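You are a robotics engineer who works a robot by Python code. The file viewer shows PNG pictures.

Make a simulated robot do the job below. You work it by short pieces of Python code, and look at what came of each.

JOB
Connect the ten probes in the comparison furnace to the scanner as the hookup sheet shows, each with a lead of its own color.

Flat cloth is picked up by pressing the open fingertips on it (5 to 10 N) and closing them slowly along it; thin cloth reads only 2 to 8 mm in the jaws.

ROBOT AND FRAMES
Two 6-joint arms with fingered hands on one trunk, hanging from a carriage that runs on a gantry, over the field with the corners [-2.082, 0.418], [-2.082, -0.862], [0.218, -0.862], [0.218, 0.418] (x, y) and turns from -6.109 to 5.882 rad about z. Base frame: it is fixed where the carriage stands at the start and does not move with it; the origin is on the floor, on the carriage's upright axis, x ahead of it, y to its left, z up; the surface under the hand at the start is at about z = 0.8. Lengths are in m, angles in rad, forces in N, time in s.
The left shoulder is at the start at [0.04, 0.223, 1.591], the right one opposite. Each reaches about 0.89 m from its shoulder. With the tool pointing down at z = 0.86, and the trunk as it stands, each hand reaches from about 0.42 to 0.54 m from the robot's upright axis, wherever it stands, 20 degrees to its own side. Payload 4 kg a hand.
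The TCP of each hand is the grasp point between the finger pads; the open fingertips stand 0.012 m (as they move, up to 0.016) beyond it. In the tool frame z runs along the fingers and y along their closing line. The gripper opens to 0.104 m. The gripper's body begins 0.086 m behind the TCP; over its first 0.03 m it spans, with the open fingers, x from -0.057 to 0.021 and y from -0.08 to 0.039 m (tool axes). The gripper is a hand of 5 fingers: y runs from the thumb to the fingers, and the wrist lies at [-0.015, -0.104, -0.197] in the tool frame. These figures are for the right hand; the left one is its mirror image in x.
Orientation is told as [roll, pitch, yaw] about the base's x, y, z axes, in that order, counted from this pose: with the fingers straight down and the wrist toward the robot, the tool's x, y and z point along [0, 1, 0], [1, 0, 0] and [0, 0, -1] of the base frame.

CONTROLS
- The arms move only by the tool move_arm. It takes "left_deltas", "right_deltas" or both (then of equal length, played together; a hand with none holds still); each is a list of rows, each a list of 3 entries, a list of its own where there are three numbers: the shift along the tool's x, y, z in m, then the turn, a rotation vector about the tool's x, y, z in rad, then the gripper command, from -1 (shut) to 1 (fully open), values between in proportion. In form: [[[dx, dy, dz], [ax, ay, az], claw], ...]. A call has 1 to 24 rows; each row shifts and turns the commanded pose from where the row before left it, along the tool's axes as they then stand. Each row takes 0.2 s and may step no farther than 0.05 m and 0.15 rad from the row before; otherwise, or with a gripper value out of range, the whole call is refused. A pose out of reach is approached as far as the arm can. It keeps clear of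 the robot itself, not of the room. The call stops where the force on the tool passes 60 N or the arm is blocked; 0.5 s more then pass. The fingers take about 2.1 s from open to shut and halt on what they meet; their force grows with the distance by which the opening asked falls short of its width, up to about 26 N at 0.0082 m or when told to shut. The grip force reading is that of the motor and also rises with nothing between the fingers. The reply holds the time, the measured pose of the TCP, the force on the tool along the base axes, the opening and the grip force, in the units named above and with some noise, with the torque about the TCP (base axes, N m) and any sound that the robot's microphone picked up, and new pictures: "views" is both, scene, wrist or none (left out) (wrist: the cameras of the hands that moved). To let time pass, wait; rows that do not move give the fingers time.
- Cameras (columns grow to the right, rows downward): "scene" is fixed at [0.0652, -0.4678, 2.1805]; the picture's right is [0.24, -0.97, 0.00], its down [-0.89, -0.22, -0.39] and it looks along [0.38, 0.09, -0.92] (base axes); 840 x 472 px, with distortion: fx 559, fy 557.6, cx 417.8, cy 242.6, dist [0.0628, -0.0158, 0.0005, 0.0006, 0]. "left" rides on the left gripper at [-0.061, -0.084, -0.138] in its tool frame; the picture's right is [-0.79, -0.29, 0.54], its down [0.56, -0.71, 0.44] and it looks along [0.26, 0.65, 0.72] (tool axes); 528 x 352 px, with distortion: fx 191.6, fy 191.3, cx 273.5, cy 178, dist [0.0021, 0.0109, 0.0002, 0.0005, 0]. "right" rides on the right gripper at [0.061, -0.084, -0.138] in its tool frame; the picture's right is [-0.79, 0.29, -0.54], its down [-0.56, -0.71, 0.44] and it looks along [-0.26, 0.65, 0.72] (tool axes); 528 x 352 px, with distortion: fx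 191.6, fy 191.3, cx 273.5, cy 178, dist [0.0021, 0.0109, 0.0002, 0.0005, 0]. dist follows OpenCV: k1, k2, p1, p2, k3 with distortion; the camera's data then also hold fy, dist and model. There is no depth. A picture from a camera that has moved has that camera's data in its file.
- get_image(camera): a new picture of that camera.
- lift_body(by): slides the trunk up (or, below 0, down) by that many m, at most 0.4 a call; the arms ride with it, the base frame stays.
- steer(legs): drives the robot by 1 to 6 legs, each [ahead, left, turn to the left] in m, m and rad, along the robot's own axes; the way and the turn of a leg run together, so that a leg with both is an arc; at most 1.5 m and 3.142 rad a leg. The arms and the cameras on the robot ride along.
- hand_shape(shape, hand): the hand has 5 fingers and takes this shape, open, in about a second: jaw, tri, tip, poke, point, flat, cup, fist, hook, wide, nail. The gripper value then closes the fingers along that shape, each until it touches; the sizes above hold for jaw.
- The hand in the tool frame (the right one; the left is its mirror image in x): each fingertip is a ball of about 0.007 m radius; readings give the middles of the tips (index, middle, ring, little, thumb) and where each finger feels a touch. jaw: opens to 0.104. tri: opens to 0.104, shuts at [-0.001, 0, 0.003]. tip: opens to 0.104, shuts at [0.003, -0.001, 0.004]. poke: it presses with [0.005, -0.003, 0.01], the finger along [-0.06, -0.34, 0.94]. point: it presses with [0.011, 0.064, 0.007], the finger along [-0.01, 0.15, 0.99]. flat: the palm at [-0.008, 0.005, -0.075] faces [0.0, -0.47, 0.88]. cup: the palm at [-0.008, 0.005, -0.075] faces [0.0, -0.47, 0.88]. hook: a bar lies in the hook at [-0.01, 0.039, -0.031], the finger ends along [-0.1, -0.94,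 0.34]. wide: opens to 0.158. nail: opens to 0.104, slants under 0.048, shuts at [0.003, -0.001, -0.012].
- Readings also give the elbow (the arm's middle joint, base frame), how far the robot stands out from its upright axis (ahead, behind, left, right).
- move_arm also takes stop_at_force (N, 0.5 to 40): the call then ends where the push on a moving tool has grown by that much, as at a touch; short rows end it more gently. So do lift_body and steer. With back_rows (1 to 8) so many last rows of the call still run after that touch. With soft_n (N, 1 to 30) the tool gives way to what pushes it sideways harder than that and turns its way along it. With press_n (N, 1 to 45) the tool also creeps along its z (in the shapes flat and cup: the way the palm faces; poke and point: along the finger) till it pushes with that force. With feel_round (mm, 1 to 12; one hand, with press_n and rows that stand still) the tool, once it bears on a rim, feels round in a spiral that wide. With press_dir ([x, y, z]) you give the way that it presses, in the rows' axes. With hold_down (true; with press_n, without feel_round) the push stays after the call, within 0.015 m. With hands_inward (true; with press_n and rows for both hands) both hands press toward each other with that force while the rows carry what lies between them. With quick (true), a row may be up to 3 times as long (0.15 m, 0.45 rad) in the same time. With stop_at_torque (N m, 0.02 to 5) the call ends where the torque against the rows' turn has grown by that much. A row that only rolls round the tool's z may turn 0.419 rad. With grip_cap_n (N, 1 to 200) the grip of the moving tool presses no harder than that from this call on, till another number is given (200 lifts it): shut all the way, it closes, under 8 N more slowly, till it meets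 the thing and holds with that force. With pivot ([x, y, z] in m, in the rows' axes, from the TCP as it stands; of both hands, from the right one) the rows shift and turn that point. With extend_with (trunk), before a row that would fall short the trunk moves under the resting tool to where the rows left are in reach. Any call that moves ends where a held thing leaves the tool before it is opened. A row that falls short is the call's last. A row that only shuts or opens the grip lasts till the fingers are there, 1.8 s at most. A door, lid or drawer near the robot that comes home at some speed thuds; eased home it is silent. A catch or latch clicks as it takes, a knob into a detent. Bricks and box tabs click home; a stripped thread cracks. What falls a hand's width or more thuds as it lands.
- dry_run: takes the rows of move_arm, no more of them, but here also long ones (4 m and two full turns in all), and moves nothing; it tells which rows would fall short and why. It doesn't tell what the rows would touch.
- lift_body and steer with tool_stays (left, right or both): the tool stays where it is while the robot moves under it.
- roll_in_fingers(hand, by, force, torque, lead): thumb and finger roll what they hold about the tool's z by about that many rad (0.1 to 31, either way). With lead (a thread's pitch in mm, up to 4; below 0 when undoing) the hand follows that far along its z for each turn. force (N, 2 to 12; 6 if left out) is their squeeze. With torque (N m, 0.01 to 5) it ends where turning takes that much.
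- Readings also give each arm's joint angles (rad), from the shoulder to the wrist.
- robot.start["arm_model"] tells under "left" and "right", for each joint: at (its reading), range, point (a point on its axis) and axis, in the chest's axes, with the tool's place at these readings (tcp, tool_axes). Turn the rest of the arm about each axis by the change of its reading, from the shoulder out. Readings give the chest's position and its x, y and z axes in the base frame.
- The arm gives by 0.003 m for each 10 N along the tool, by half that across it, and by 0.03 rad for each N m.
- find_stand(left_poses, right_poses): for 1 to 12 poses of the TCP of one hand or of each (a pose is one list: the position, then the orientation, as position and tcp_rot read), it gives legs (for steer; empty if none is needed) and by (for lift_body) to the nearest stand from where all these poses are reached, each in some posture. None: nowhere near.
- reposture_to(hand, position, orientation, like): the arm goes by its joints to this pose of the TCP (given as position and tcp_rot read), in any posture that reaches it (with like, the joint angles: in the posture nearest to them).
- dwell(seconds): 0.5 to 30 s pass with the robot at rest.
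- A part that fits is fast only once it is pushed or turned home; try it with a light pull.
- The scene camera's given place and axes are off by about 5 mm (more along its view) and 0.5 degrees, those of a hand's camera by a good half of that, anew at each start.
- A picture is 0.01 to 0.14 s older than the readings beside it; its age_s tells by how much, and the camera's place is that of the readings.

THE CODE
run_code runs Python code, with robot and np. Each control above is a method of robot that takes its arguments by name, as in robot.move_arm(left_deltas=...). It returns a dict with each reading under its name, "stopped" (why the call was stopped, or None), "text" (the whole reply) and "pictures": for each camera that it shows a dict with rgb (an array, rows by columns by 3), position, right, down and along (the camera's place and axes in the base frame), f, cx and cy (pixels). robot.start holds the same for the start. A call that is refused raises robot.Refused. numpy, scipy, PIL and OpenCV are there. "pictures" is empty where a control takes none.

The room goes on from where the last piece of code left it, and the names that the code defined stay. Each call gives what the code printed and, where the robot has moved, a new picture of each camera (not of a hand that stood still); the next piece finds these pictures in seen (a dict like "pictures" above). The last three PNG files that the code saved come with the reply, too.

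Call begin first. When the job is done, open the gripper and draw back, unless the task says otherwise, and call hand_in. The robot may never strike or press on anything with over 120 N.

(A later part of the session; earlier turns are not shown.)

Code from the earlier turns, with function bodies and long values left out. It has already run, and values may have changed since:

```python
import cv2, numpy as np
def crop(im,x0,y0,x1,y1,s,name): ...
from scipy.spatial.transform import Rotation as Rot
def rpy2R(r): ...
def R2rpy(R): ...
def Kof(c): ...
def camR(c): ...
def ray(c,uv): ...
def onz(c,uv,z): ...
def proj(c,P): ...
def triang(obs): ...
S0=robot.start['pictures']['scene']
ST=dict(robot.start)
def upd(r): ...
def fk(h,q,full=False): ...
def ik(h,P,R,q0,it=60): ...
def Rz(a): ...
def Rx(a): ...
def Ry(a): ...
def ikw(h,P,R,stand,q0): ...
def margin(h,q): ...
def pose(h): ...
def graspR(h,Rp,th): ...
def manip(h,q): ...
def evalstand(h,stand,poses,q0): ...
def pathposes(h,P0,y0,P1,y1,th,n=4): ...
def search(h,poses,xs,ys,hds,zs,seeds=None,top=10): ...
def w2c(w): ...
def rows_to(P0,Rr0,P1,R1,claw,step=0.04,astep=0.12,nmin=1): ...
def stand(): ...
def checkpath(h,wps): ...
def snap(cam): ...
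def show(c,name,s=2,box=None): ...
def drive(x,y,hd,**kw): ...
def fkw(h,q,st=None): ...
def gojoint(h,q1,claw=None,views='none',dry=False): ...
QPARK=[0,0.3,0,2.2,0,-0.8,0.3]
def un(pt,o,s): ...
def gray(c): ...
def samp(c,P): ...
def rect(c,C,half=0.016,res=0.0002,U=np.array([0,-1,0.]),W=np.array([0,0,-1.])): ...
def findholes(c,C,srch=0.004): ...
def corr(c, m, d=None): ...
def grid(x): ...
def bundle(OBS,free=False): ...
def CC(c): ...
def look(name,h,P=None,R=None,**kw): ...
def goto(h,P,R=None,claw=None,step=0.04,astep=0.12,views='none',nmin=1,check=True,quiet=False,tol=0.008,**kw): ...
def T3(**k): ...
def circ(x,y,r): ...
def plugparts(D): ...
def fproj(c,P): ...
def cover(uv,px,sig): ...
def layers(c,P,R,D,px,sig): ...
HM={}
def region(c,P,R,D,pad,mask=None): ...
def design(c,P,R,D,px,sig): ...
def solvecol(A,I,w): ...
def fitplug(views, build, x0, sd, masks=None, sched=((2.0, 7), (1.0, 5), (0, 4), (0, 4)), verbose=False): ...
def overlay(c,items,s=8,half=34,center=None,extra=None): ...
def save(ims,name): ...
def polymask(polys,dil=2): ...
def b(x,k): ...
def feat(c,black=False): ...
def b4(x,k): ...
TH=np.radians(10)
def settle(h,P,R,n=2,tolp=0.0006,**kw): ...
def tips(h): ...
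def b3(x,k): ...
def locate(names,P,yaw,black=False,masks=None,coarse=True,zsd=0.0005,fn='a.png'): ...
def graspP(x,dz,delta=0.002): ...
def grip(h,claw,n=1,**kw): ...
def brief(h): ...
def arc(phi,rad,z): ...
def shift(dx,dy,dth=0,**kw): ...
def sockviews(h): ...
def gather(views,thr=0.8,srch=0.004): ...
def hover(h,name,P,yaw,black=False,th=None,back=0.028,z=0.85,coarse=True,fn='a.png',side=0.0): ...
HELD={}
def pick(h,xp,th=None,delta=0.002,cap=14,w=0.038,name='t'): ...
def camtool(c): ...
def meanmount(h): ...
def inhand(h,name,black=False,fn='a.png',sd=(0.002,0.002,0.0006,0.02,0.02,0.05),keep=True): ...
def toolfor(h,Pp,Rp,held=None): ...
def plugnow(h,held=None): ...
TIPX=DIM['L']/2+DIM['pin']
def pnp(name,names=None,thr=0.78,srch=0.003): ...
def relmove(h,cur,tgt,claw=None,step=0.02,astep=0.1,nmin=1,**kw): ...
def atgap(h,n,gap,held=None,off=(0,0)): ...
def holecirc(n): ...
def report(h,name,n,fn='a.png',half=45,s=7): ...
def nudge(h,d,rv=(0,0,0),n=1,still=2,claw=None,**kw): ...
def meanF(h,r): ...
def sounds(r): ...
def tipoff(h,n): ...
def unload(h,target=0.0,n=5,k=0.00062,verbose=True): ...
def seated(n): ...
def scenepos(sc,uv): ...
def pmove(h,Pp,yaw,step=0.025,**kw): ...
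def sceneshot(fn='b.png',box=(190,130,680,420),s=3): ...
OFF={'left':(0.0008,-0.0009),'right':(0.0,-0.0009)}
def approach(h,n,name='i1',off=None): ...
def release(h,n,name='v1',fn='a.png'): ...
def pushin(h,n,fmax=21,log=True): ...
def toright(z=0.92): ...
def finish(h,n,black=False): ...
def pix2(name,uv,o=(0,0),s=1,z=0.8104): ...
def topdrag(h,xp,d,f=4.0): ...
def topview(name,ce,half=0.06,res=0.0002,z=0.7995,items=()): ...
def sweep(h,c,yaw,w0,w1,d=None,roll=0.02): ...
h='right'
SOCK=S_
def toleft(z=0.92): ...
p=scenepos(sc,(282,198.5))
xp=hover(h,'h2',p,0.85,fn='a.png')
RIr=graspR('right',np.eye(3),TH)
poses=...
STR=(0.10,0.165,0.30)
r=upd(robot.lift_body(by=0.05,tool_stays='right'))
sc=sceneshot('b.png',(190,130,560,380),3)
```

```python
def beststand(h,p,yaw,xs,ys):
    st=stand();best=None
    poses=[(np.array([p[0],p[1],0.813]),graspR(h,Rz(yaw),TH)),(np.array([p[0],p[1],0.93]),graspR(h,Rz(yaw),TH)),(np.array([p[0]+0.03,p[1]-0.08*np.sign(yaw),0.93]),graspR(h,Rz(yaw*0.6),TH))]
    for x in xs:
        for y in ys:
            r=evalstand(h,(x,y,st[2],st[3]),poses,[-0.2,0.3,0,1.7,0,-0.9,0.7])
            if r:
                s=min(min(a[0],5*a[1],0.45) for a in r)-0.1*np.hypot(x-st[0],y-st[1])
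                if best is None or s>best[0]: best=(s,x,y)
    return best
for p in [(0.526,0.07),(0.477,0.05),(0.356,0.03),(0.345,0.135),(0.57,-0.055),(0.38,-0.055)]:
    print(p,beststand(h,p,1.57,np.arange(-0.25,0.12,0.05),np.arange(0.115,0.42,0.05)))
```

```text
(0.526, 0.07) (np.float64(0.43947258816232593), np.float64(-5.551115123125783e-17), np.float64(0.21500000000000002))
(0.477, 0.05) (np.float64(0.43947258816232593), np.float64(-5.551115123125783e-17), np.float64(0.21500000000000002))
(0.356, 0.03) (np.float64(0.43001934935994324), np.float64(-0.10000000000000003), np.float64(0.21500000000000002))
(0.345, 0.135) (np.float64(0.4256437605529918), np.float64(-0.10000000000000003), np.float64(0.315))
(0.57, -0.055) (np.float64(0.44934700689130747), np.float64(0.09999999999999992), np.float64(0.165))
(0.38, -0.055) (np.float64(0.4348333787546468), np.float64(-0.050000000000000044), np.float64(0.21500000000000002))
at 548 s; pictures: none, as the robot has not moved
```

```python
def toleft(z=0.93):
    goto('right',[0.61,-0.14,z],graspR('right',Rz(0.5),TH));goto('right',[0.60,-0.02,z],graspR('right',Rz(1.5),TH))
toleft()
print(drive(0.0,0.215,0.3))
pbl=scenepos(S0,(263.3,248.7));pbk=scenepos(S0,(295.3,264));print(pbl,pbk)
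look('h3',h,[0.52,-0.05,0.86],graspR(h,Rz(1.57),TH))
xk=locate(['h3'],pbk+[-0.003,-0.003],1.57,True,[HM[h]],coarse=False,fn=None)
save([topview('h3',xk+[0,0.03,0,0],half=0.09,res=0.00025,items=[xk])],'b.png')
xp=hover(h,'h2',pbl,1.57,fn='a.png')
```

```text
[0.0017, 0.2105, 0.301]
[0.5287 0.0686] [ 0.5075 -0.0272]
plug [ 0.5027 -0.0344  0.8042  1.5686] rms 8.6
plug [0.524  0.0637 0.804  1.561 ] rms 5.1
at 556 s; pictures: scene, right, left, b.png, a.png
```

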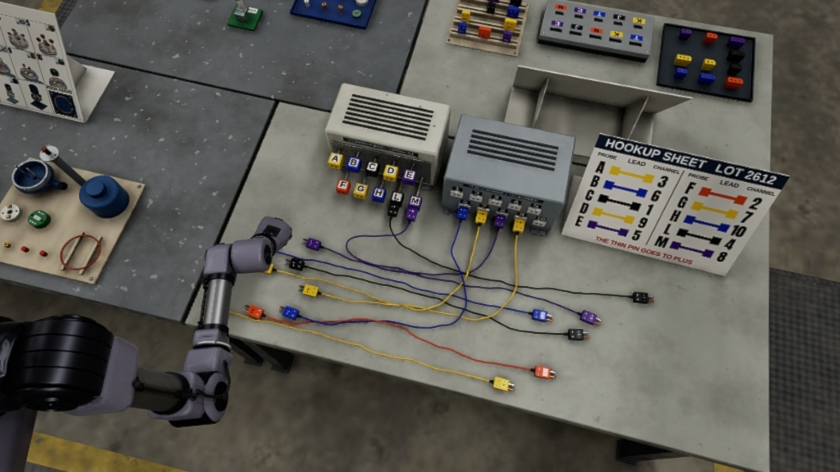

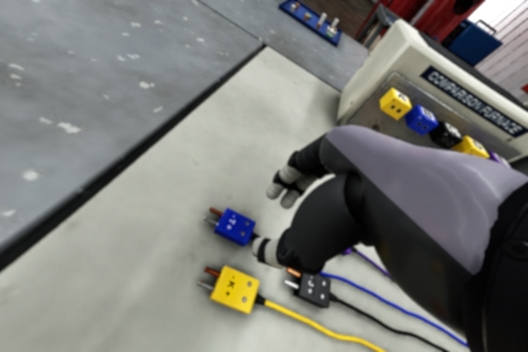

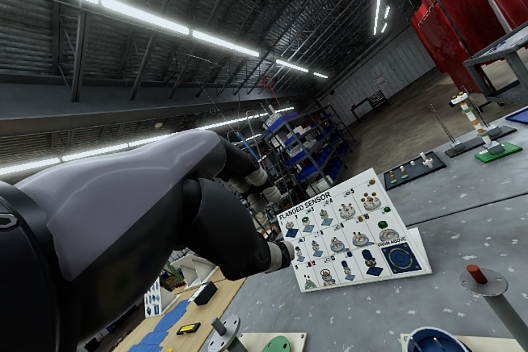

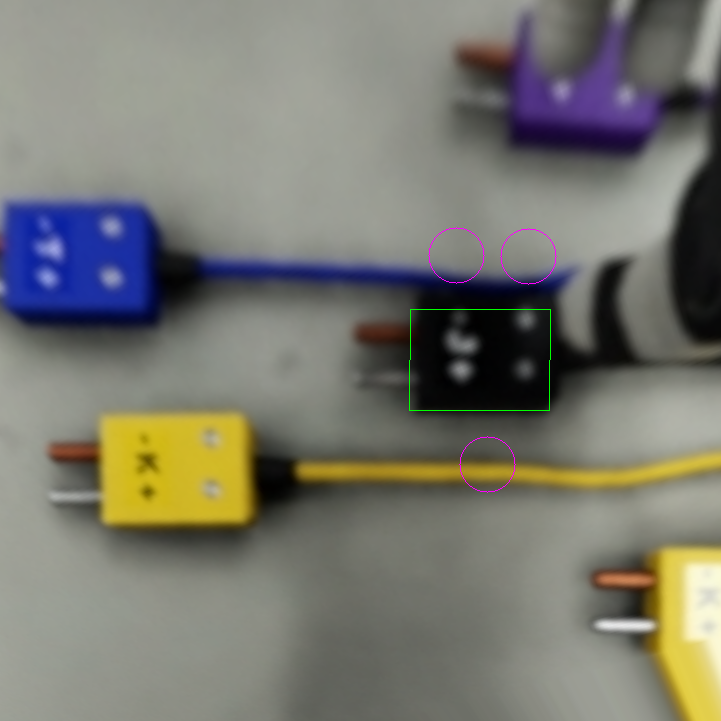

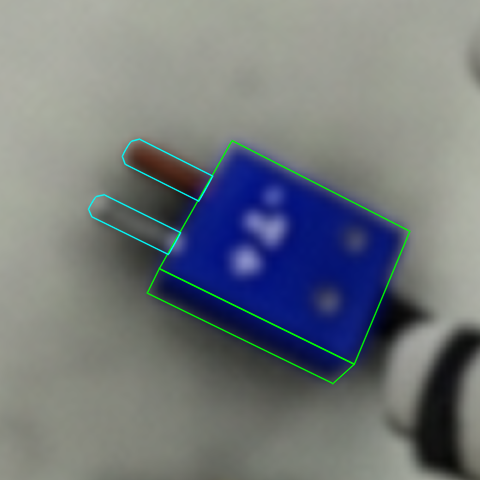

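```python
pick(h,xp,w=0.036)
pmove(h,[0.535,0.03,0.90],1.5)
pmove(h,[0.535,-0.06,0.95],1.0)
print(drive(*STR))
pmove(h,[0.62,-0.23,0.93],0.2)
pmove(h,[0.62,-0.20,0.88],0.0)
sc=sceneshot('b.png',(190,130,560,380),3)
finish(h,'H')
```

```text
touch z 0.8135 ['right_touch: [-, [-0.0145, 0.0229, 0.0125], -, -, -]']
right pos [0.5241, 0.0604, 0.8133] rot [0.172, 0.0, -0.012] F [0.4, -0.2, -0.2] T [0.02, -0.03, -0.01] w 0.0218 gf 13.5
  tips [[0.0073, 0.0174, 0.004], [-0.0097, 0.0165, 0.0039], [-0.0002, -0.0177, 0.0025]] ['right_mean force: [0.19, 0.1, 0.67]', 'right_touch: [[0.0073, 0.0126, 0.004], [-0.0102, 0.0127, 0.004], -, -, [-0.0001, -0.0137, 0.0027]]']
[0.0978, 0.1655, 0.297]
inhand d(mm,mrad) [-1.2 -0.7 -0.2  0.6  5.8 -1.8] sd [ 0.3  0.4  0.6 19.8 17.9 15.7] rms 4.3
pnp ['D', 'E', 'F', 'G', 'H'] [ 0.5 -0.1  0.1  0.  -0.6 -0.8] res 0.16
tip-socket mm [-67.   -2.3   1.7] rot mrad [ 6.  6. -1.] reading-pnp [-0.1 -0.5 -0.3]
pnp ['D', 'E', 'F', 'G'] [-0.1 -0.3 -0.1 -0.1 -0.1 -0.9] res 0.14
tip-socket mm [-45.2  -0.9  -0.5] rot mrad [ 1. -3. -2.] reading-pnp [0.7 0.2 0.5]
at gap [-2.9 -0.9 -1.4]
[-0.6  0.9 -0.6] [-0.2 -0.1 -0. ] 
[ 1.1 -0.4  0.2] [-0.5 -0.1 -0.6] 
[ 3.2 -0.4 -2. ] [-0.6  0.2 -0.3] 
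[ 3.5 -0.4 -2.3] [-1.4  0.   0.1] 
[ 5.  -0.1 -0.6] [-2.9  0.2  0.7] 
[ 6.8 -1.6 -1.4] [-4.3  0.4  0.7] 
[ 8.8 -1.7 -1.4] [-3.9  0.2  1.2] 
[ 9.9 -1.5 -1.2] [-6.2  0.4  2.3] 
[10.1 -1.5 -1.8] [-8.4  0.6  2.3] 
[12.6 -1.  -1.1] [-9.6  0.5  1.6] 
[12.5 -2.9 -0.9] [-11.8   0.9   3.2] 
[14.7 -1.  -0.4] [-9.9  0.7  1.5] ['heard: snap']
[15.1 -1.  -0.5] [-10.6   0.7   1.3] 
[15.  -0.9 -1.3] [-13.2  -0.5   1. ] 
seated True
rest [15.4 -0.  -0.7] pull [ 2.05  0.56 -0.48] [15.4 -0.1 -0.7] []
pnp ['B', 'D', 'E', 'F', 'G'] [-0.3  0.   0.2 -0.2  0.1 -0.1] res 0.17
at 604 s; pictures: scene, right, left, b.png, c.png, a.png
```

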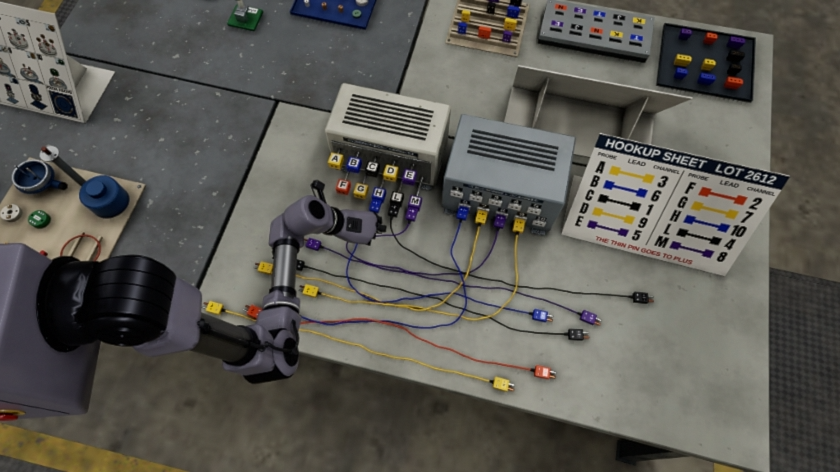

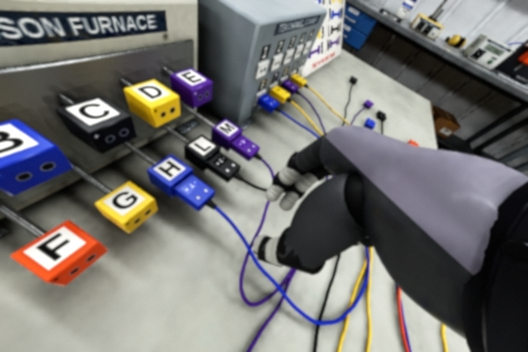

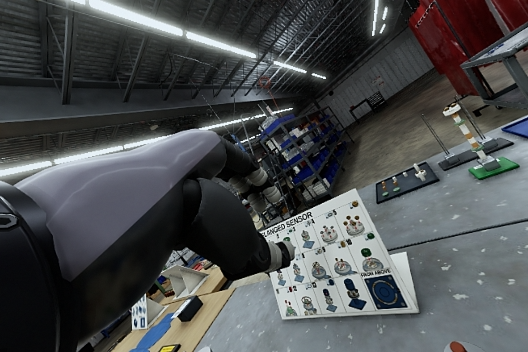

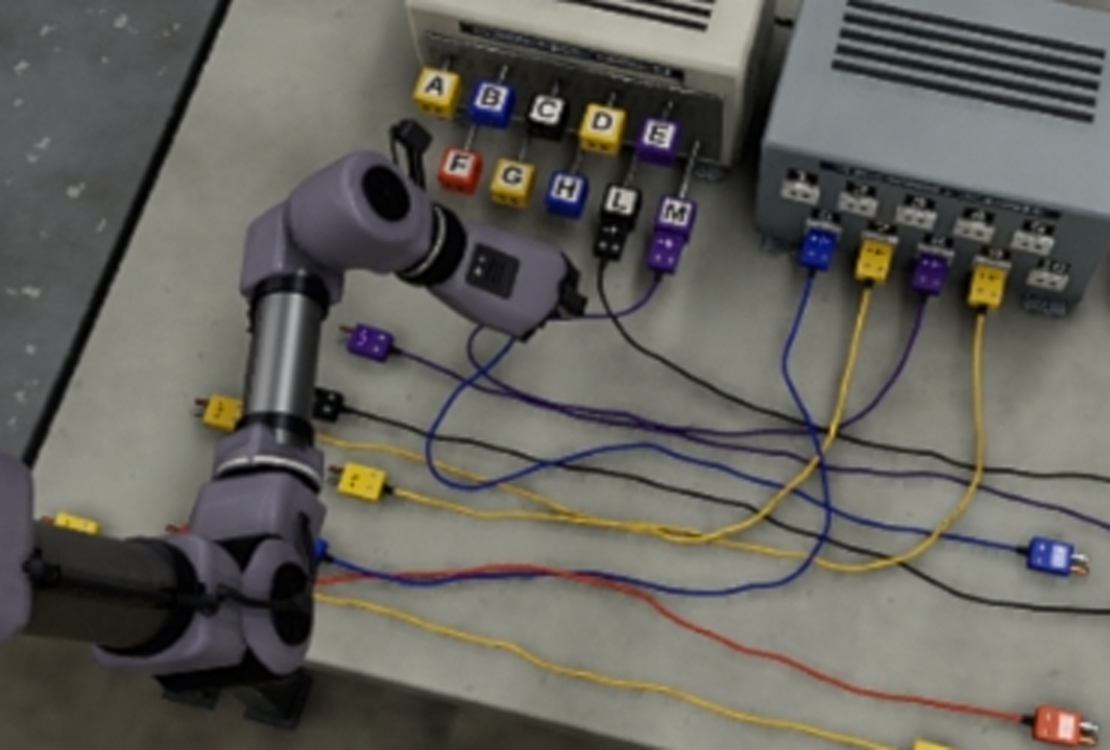

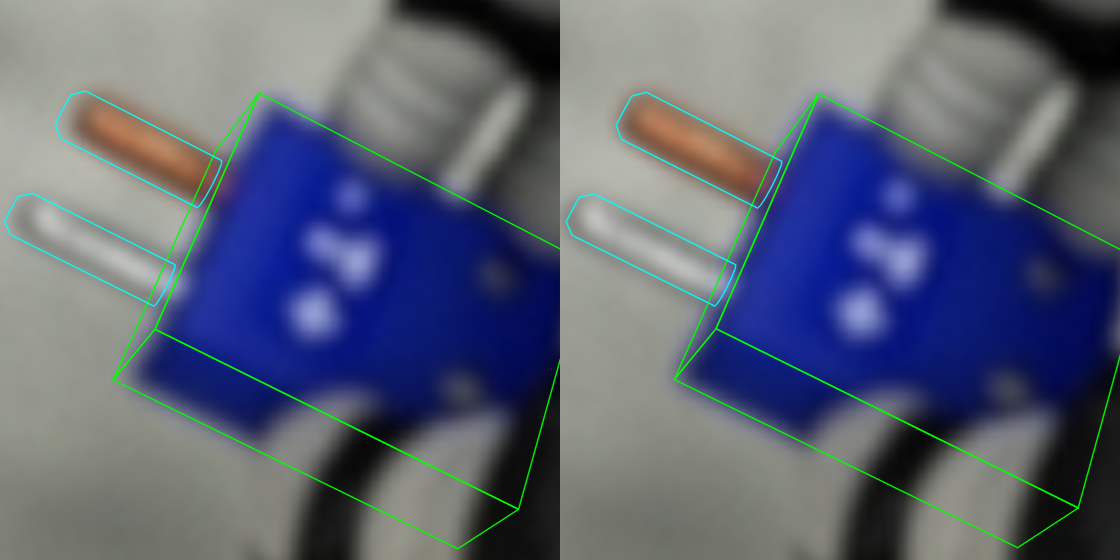

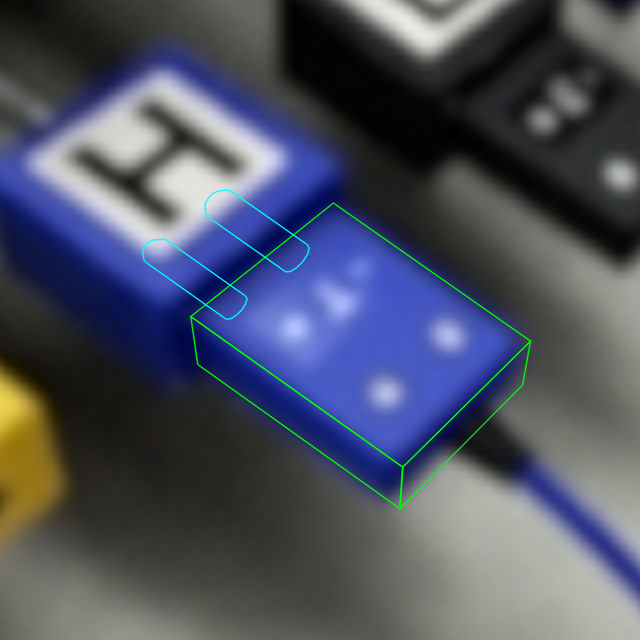

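```python
toleft()
print(drive(-0.02,0.215,0.3))
sc=snap('scene')
xp=hover(h,'h2',(0.475,0.042),1.57,fn='a.png')
pick(h,xp)
pmove(h,[0.485,0.01,0.89],1.5)
pmove(h,[0.50,-0.07,0.94],1.0)
print(drive(*STR))
pmove(h,[0.62,-0.19,0.93],0.2)
pmove(h,[0.62,-0.15,0.88],0.0)
sc=sceneshot('b.png',(190,130,560,380),3)
finish(h,'G')
```

```text
[-0.0234, 0.2132, 0.295]
plug [0.475  0.0407 0.8043 1.5877] rms 4.3
touch z 0.8147 ['right_touch: [-, [-0.014, 0.0237, 0.0124], -, -, -]']
right pos [0.4754, 0.0377, 0.8151] rot [0.173, -0.004, 0.017] F [-0.1, -0.4, 1.0] T [-0.02, -0.03, 0.01] w 0.0191 gf 13.5
  tips [[0.0068, 0.0141, 0.0041], [-0.0099, 0.0153, 0.003], [0.0002, -0.02, 0.0029]] ['right_mean force: [-0.03, 0.01, 0.47]', 'right_touch: [[0.0078, 0.0099, 0.0041], [-0.0098, 0.0107, 0.003], -, -, [0.0, -0.015, 0.0033]]']
[0.0952, 0.1657, 0.299]
inhand d(mm,mrad) [-1.2  1.8 -0.2  0.3 -0.8 16.6] sd [ 0.3  0.4  0.6 19.7 17.8 15.5] rms 2.9
pnp ['B', 'D', 'E', 'F', 'G'] [-0.   0.5 -0.1 -0.3  0.3  0.7] res 0.14
tip-socket mm [-69.2   1.9  -1.7] rot mrad [ 6. -0. 22.] reading-pnp [ 0.3 -1.1 -0.4]
pnp ['B', 'D'] [-0.2 -0.4  0.2 -0.4  0.  -0.3] res 0.05
tip-socket mm [-44.4  -1.5  -0.7] rot mrad [-2. -1. -3.] reading-pnp [0.7 1.5 0. ]
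at gap [-3.2 -0.4 -2.4]
[-2.2 -1.5 -2.5] [ 0.  0. -0.] 
[ 1.7 -1.5 -1.2] [-0.4  0.1 -0.4] 
[ 1.9 -1.1 -1. ] [-0.8  0.3 -0.5] 
[ 3.1 -1.8 -2. ] [-1.8  0.7 -0.1] 
[ 6.  -1.6 -1.6] [-3.6  0.8  0.4] 
[ 6.4 -1.8 -1.5] [-3.4  1.   0. ] 
[ 8.6  0.  -1.1] [-3.6  0.8  0.6] 
[ 9.  -1.2 -2.5] [-7.   1.6  0.8] 
[10.3 -1.7 -1.3] [-8.1  0.5  0.5] 
[10.9 -1.9 -1.2] [-9.5  0.8  2.2] 
[10.7 -1.4 -2. ] [-11.6   1.5   2.4] 
[13.8 -1.2 -2.7] [-10.3   0.9   0.4] ['heard: snap']
[15.3 -1.1 -1.2] [-12.    1.6   1.8] 
[15.5 -1.1 -1.3] [-14.    1.1   2. ] 
seated True
rest [14.2 -0.2 -3. ] pull [ 2.15  0.29 -0.75] [14.  -0.2 -3. ] []
pnp ['A', 'B', 'D', 'F'] [ 0.4  0.6  0.1  0.6 -0.4  0.2] res 0.07
at 661 s; pictures: scene, right, b.png, c.png, a.png
```

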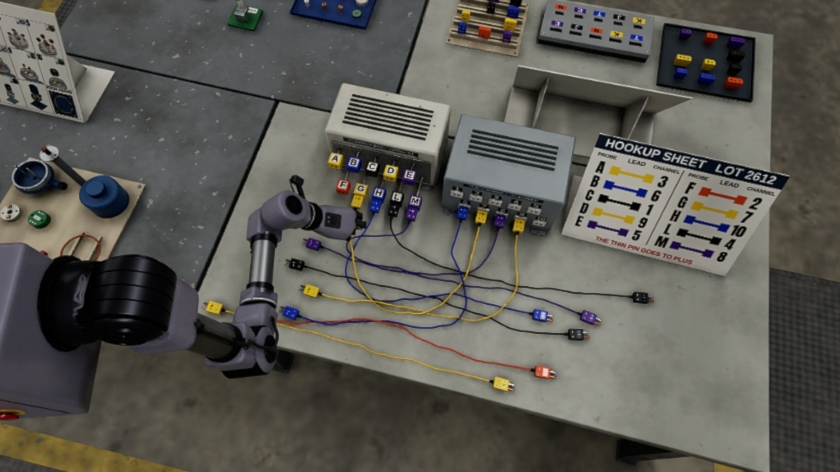

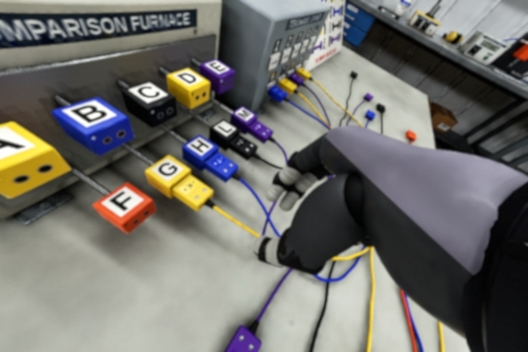

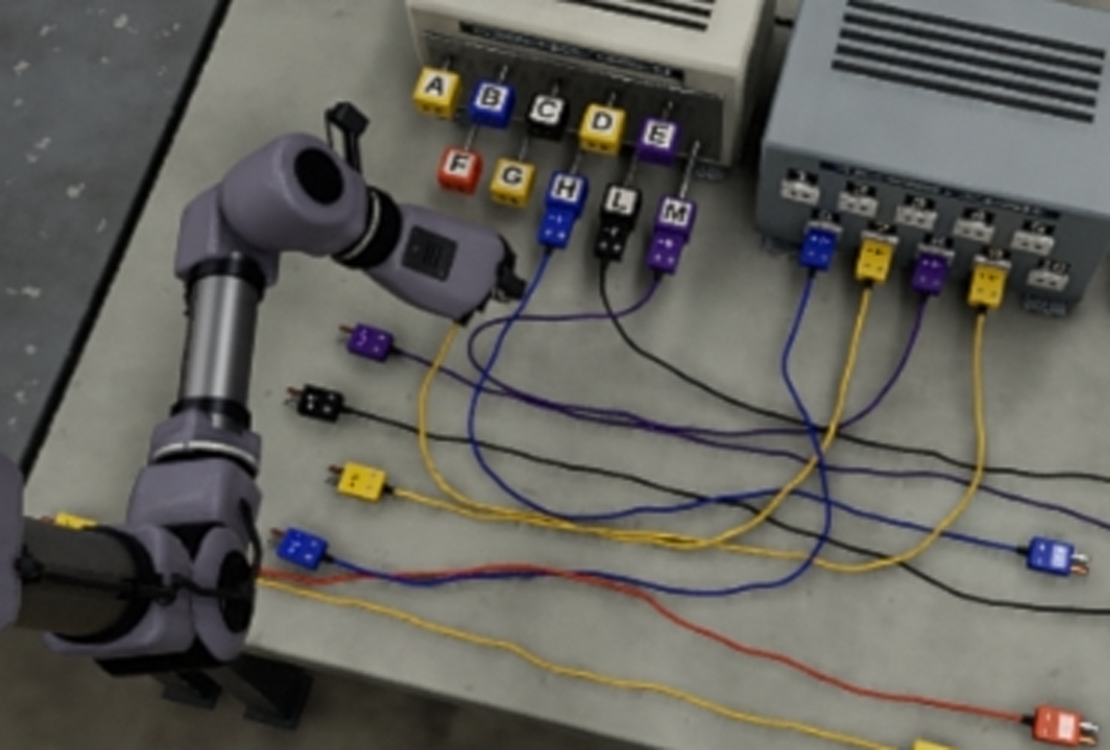

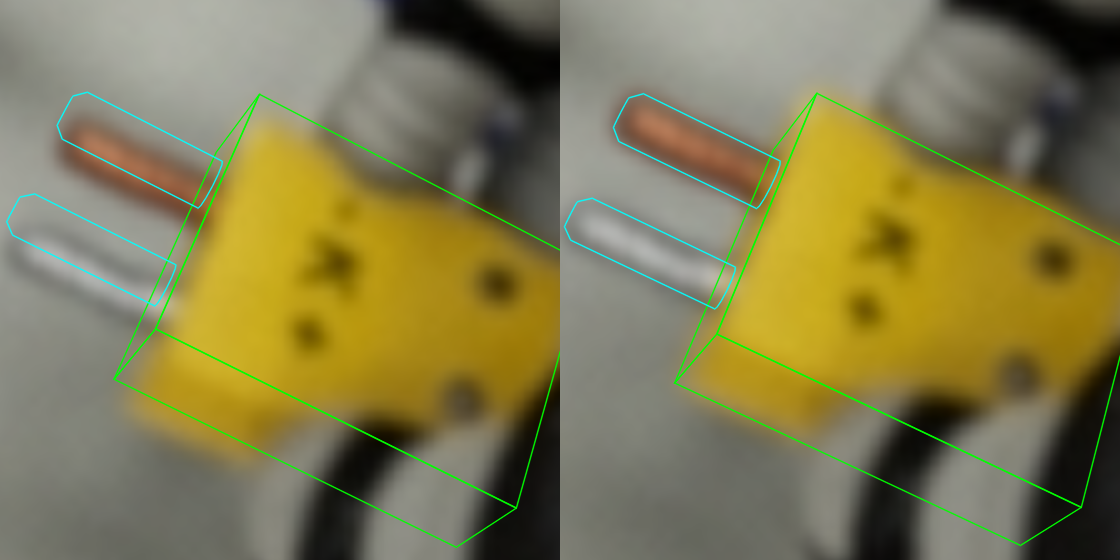

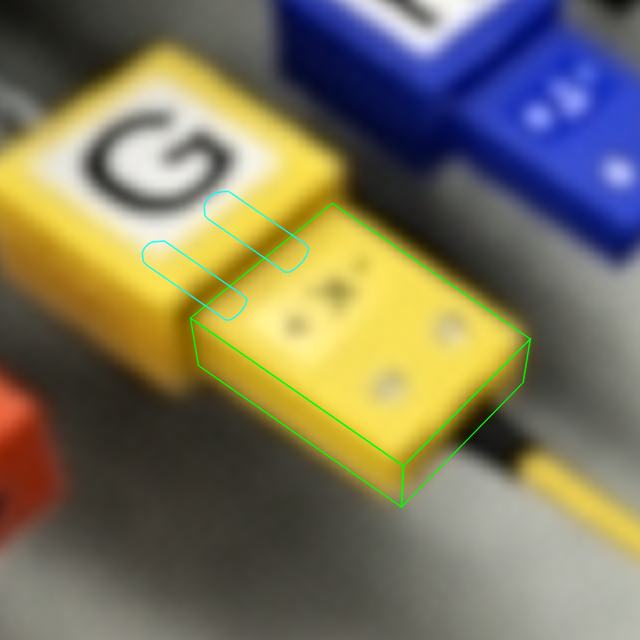

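```python
def to_scanner():
    toleft();gojoint('right',QPARK,claw=w2c(0.038))
    x,y,hd=ST['robot x, y, heading']
    drive(-0.1,y,hd);drive(-0.1,y,-0.555);drive(-0.1,-0.857,-0.555)
    upd(robot.lift_body(by=1.3915-ST['chest position'][2]))
    q,e=ikw('left',[0.48,-0.72,0.93],graspR('left',Rz(-1.55),TH),stand(),[-0.2,0.3,0,1.7,0,-0.9,0.7])
    assert e<1e-3 and gojoint('left',q,dry=True)[:,2].min()>0.9
    gojoint('left',q,claw=w2c(0.038));print(ST['robot x, y, heading'],pose('left')[0])
def to_probes():
    goto('left',[ST['robot x, y, heading'][0]+0.55,-0.70,0.95],graspR('left',Rz(-1.55),TH));gojoint('left',QPARK,claw=w2c(0.038))
    upd(robot.lift_body(by=1.44-ST['chest position'][2]))
    x,y,hd=ST['robot x, y, heading']
    drive(-0.1,y,hd);drive(-0.1,0.165,hd);drive(-0.1,0.165,0.3);drive(0.05,0.165,0.3)
    q,e=ikw('right',[0.55,-0.02,0.93],graspR('right',Rz(1.5),TH),stand(),[-0.2,0.3,0,1.7,0,-0.9,0.7])
    assert e<1e-3 and gojoint('right',q,dry=True)[:,2].min()>0.9
    gojoint('right',q,claw=w2c(0.038));print(ST['robot x, y, heading'],pose('right')[0])
to_scanner();h='left'
sc=sceneshot('b.png')
xp=hover(h,'h2',scenepos(sc,(576,334)),-1.4,True,fn='a.png')
save([topview('h2',xp,items=[xp])],'c.png')
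```

```text
[-0.0908, -0.8554, -0.562] [ 0.4803 -0.7222  0.9302]
plug [ 0.495  -0.7632  0.8045 -1.3621] rms 8.5
at 682 s; pictures: scene, right, left, b.png, a.png, c.png
```

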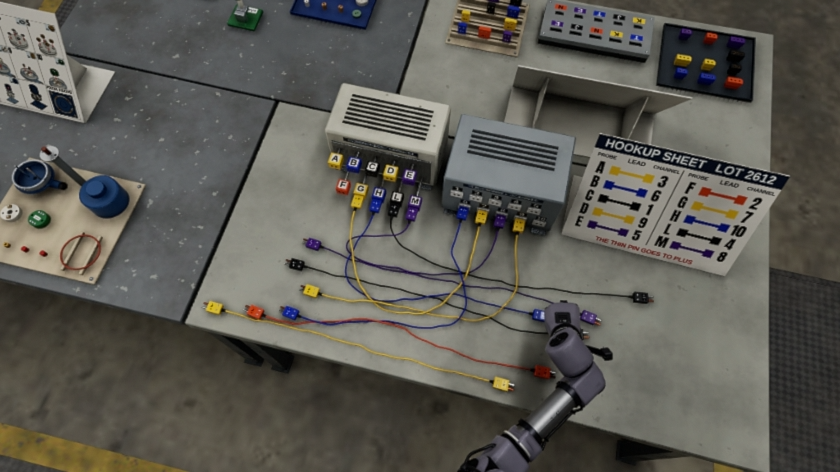

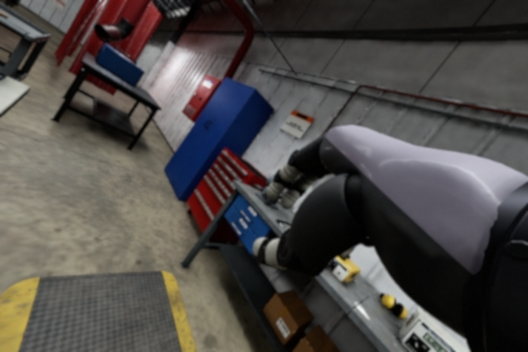

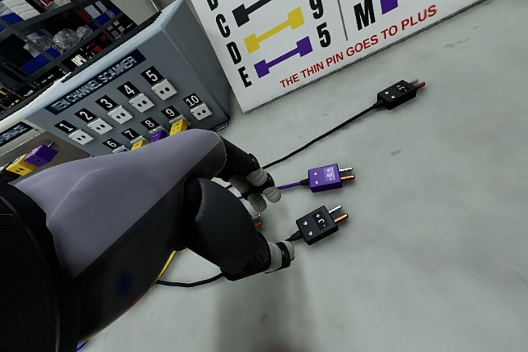

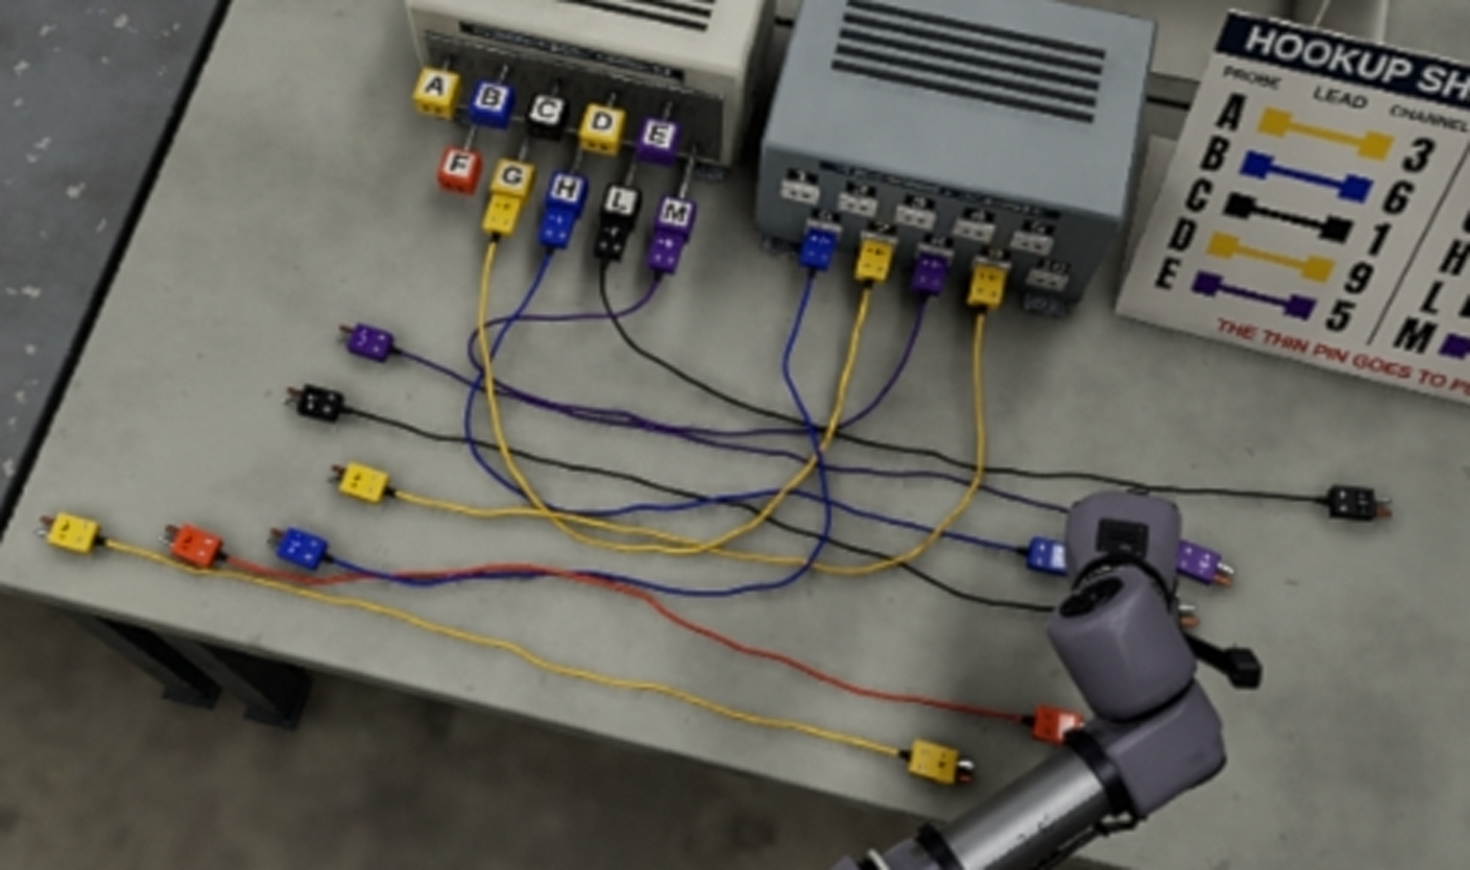

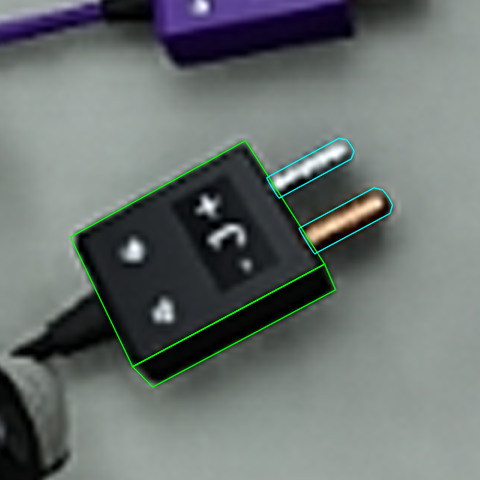

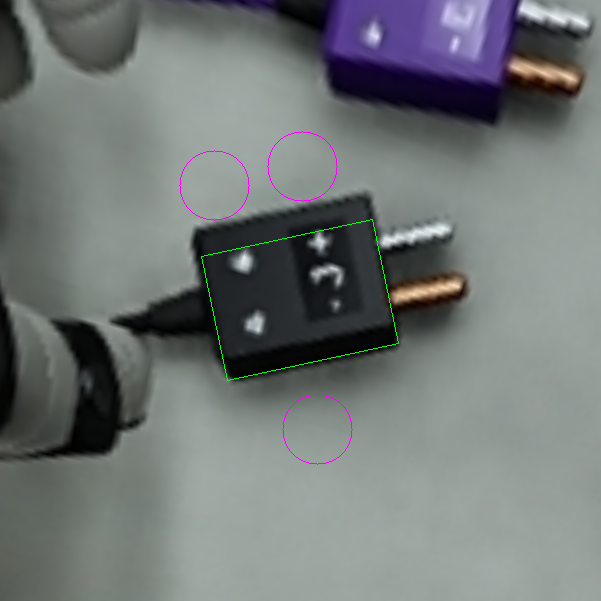

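```python
STL=(0.10,-0.857,-0.30)
OFF['left']=(0.0007,-0.0013)
r=upd(robot.lift_body(by=0.05));goto(h,[0.50,-0.72,0.90])
print(drive(-0.03,-0.857,-0.3,tool_stays='left'),pose(h)[0],ST['left_joint angles'])
xp=hover(h,'h2',xp,xp[3],True,fn=None,coarse=False)
pick(h,xp)
pmove(h,[0.495,-0.72,0.88],-1.3)
pmove(h,[0.49,-0.60,0.93],-0.8)
print(drive(*STL))
sceneshot('b.png')
pmove(h,[0.62,-0.50,0.94],-0.3)
pmove(h,[0.64,-0.40,0.93],0)
sceneshot('c.png');brief(h)
```

```text
[-0.0323, -0.8587, -0.299] [ 0.5004 -0.7231  0.8994] [-0.08, -0.012, 0.0, 1.705, -0.19, -0.986, 0.578]
plug [ 0.495  -0.7644  0.8044 -1.3653] rms 8.4
touch z 0.8141 ['left_touch: [-, [0.0144, 0.0241, 0.0113], -, -, -]']
left pos [0.4954, -0.7627, 0.8137] rot [-0.173, 0.0, 0.207] F [-0.1, -0.1, 0.4] T [0.01, -0.03, -0.03] w 0.0199 gf 14.0
  tips [[-0.0071, 0.0162, 0.0042], [0.0098, 0.0158, 0.0027], [-0.0001, -0.0193, 0.0031]] ['left_mean force: [0.18, 0.19, 1.49]', 'left_touch: [[-0.0068, 0.0117, 0.0034], [0.0093, 0.0126, 0.0043], -, -, [-0.0001, -0.0142, 0.0029]]']
[0.1034, -0.853, -0.304]
left pos [0.6386, -0.401, 0.9381] rot [-0.173, 0.005, 1.571] F [0.4, 0.5, -0.2] T [0.01, 0.0, 0.0] w 0.0205 gf 14.2
  tips [[-0.0071, 0.0162, 0.0042], [0.0098, 0.0158, 0.0027], [-0.0001, -0.0193, 0.0031]] ['left_touch: [[-0.0071, 0.011, 0.004], [0.0096, 0.0112, 0.0032], -, -, [0.0001, -0.0142, 0.0026]]']
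at 706 s; pictures: scene, right, left, b.png, c.png
```

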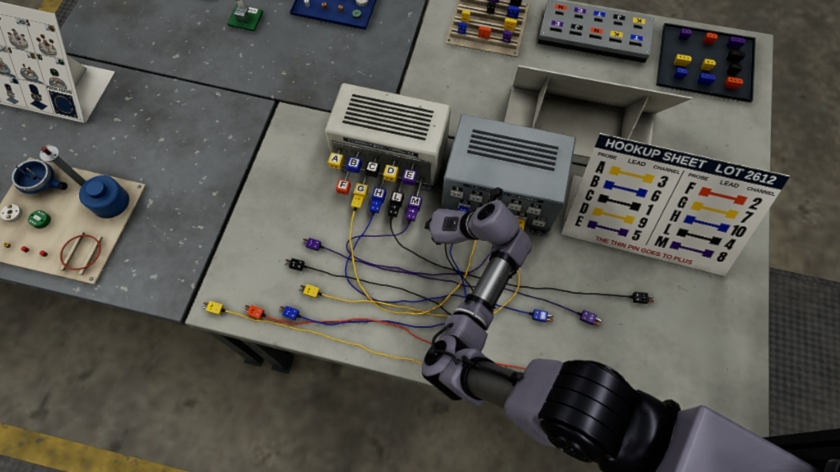

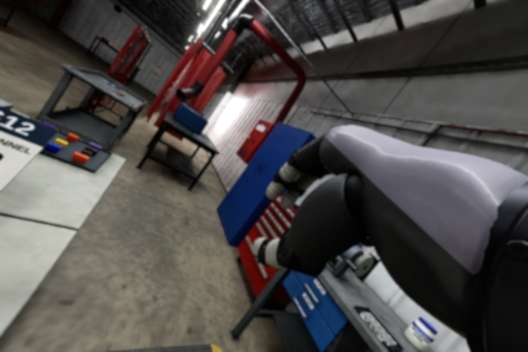

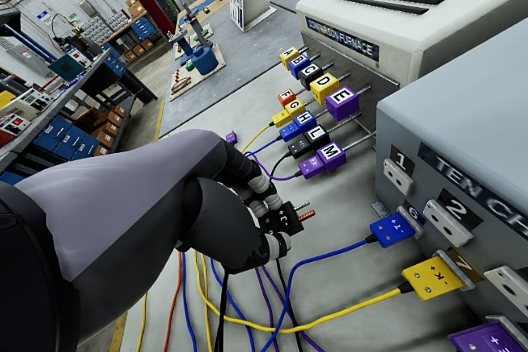

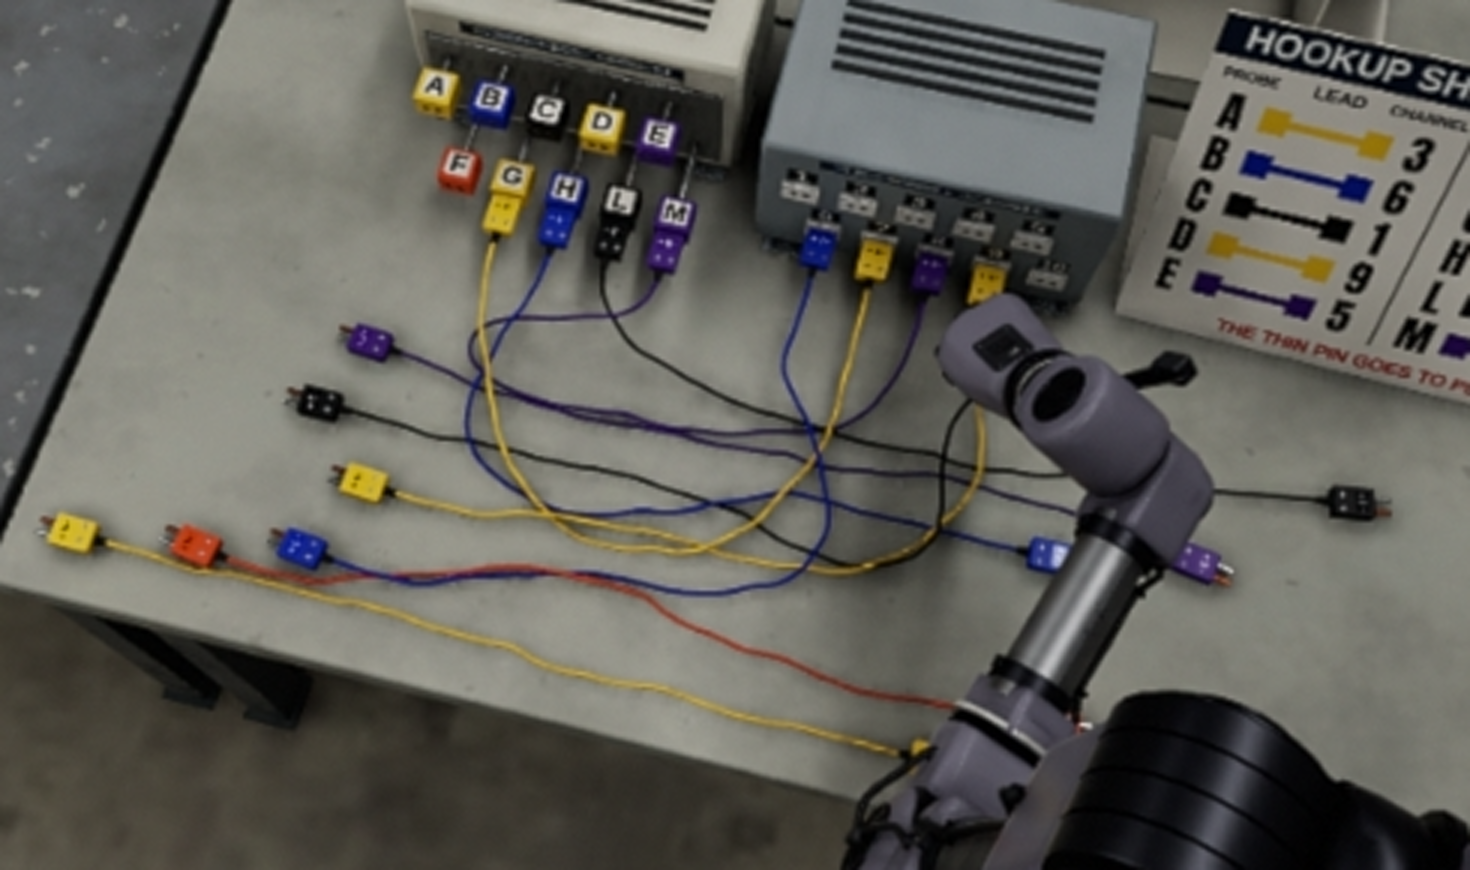

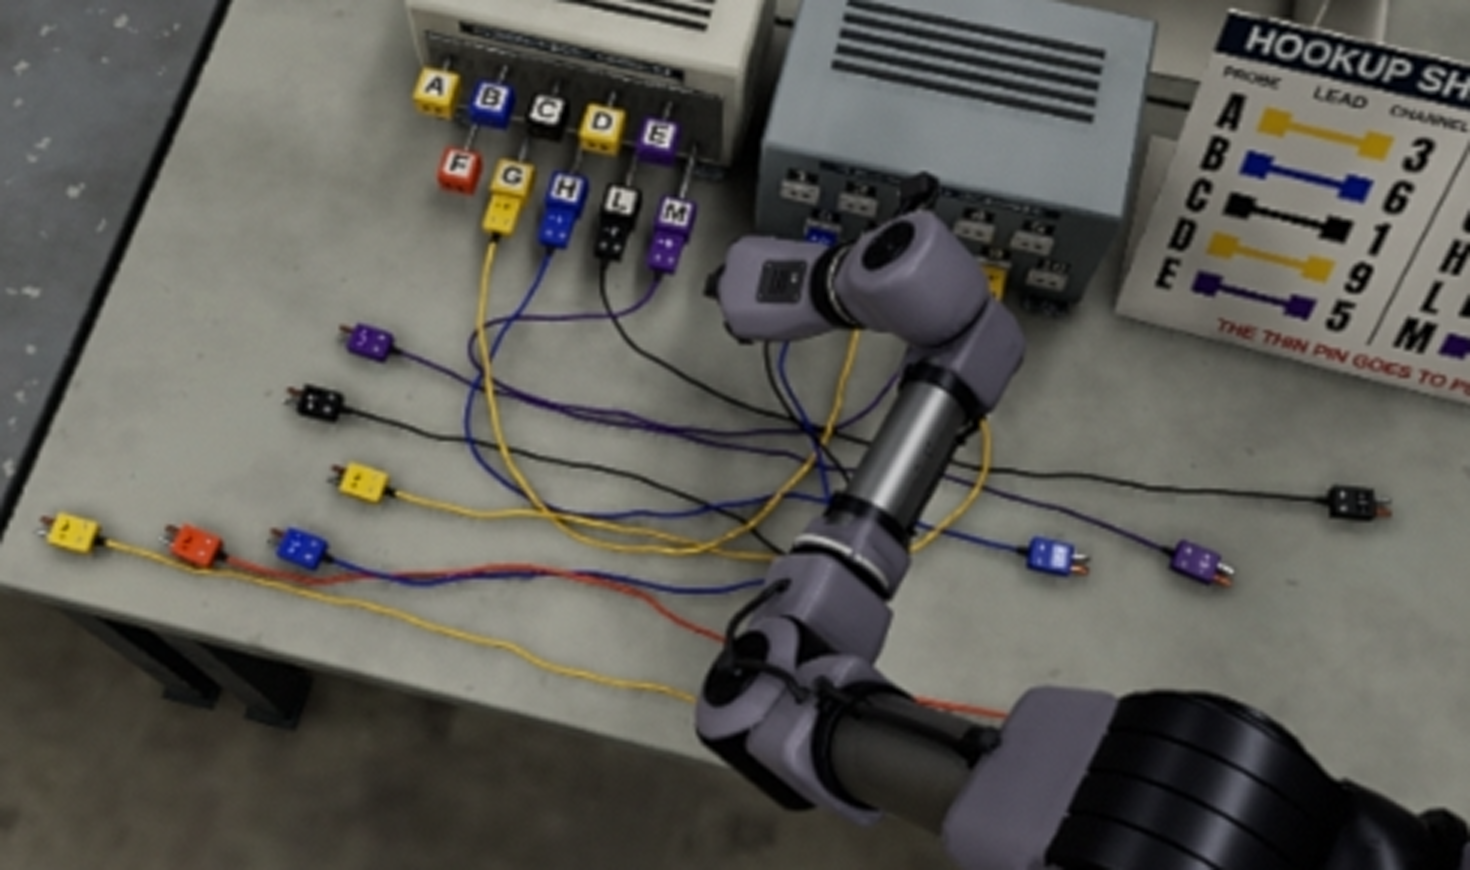

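```python
def refit(h,black=False,fn='c.png'):
    look('i0',h);HN=inhand(h,'i0',black,fn=fn)
    d=HELD[h][1].T@(HN[0]-HELD[h][0]);a=Rot.from_matrix(HELD[h][1].T@HN[1]).as_rotvec()
    if np.abs(d).max()>0.0035 or np.abs(a).max()>0.09: raise Exception('in-hand pose changed')
    HELD[h]=HN
def finish2(h,n,gap=0.075):
    pmove(h,SOCK[n]+[-TIPX-gap,0,0],0,step=0.015)
    look('i1',h)
    approach(h,n)
    ok=pushin(h,n);print('seated',ok)
    if ok: release(h,n)
    return ok
refit(h,True)
finish2(h,'1')
```

```text
inhand d(mm,mrad) [ 1.7  0.6 -0.4 -5.3 18.7 25.2] sd [ 0.2  0.3  0.5 18.5 15.6  9.9] rms 7.1
pnp ['1', '2'] [ 0.2 -0.2 -0.1 -0.3 -0.1 -0.2] res 0.03
tip-socket mm [-76.1   0.1  -0.7] rot mrad [ 4.  3. -1.] reading-pnp [-0.5  0.7 -0.3]
pnp ['1', '2', '3'] [ 0.6 -0.2 -0.3 -0.2 -0.3 -0.2] res 0.12
tip-socket mm [-44.3   1.5  -1.1] rot mrad [-4. -1. -1.] reading-pnp [-0.9 -0.   0.3]
at gap [-4.6 -0.1 -0.3]
[-2.3  0.6  0. ] [ 0.3 -0.1 -1. ] 
[-0.5  0.8 -1.8] [-0.1  0.  -0.1] 
[ 0.   1.2 -1.1] [-2.4  0.3  0.2] 
[ 2.1  1.4 -0.9] [-2.8  0.9 -0.7] 
[ 3.7  2.  -1.5] [-3.7  1.6 -0.2] 
[ 6.7  1.3 -1.4] [-3.7  0.8 -0.2] 
[ 8.3  2.1 -2.6] [-3.6  0.6  0.1] 
[ 8.8  2.4 -2.6] [-5.4  0.2  0.3] 
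[10.6  1.1 -2.3] [-7.   0.3  0.6] 
[10.7  2.6 -2.2] [-10.4   0.1   2.2] 
[12.1  3.4 -3. ] [-12.5   0.1   1.6] 
[14.2  1.5 -1.7] [-10.6   0.2   0.9] ['heard: snap']
[16.4  2.2 -1.8] [-11.6   0.4   0.7] 
[16.9  2.5 -2.2] [-15.8  -0.5   3. ] 
seated True
rest [15.4  2.  -0.5] pull [ 4.98  0.46 -2.07] [15.1  1.9 -0.3] []
pnp ['2', '3'] [ 0.1  0.1 -0.3  0.3  0.  -0.2] res 0.18
at 740 s; pictures: scene, left, c.png, a.png
```

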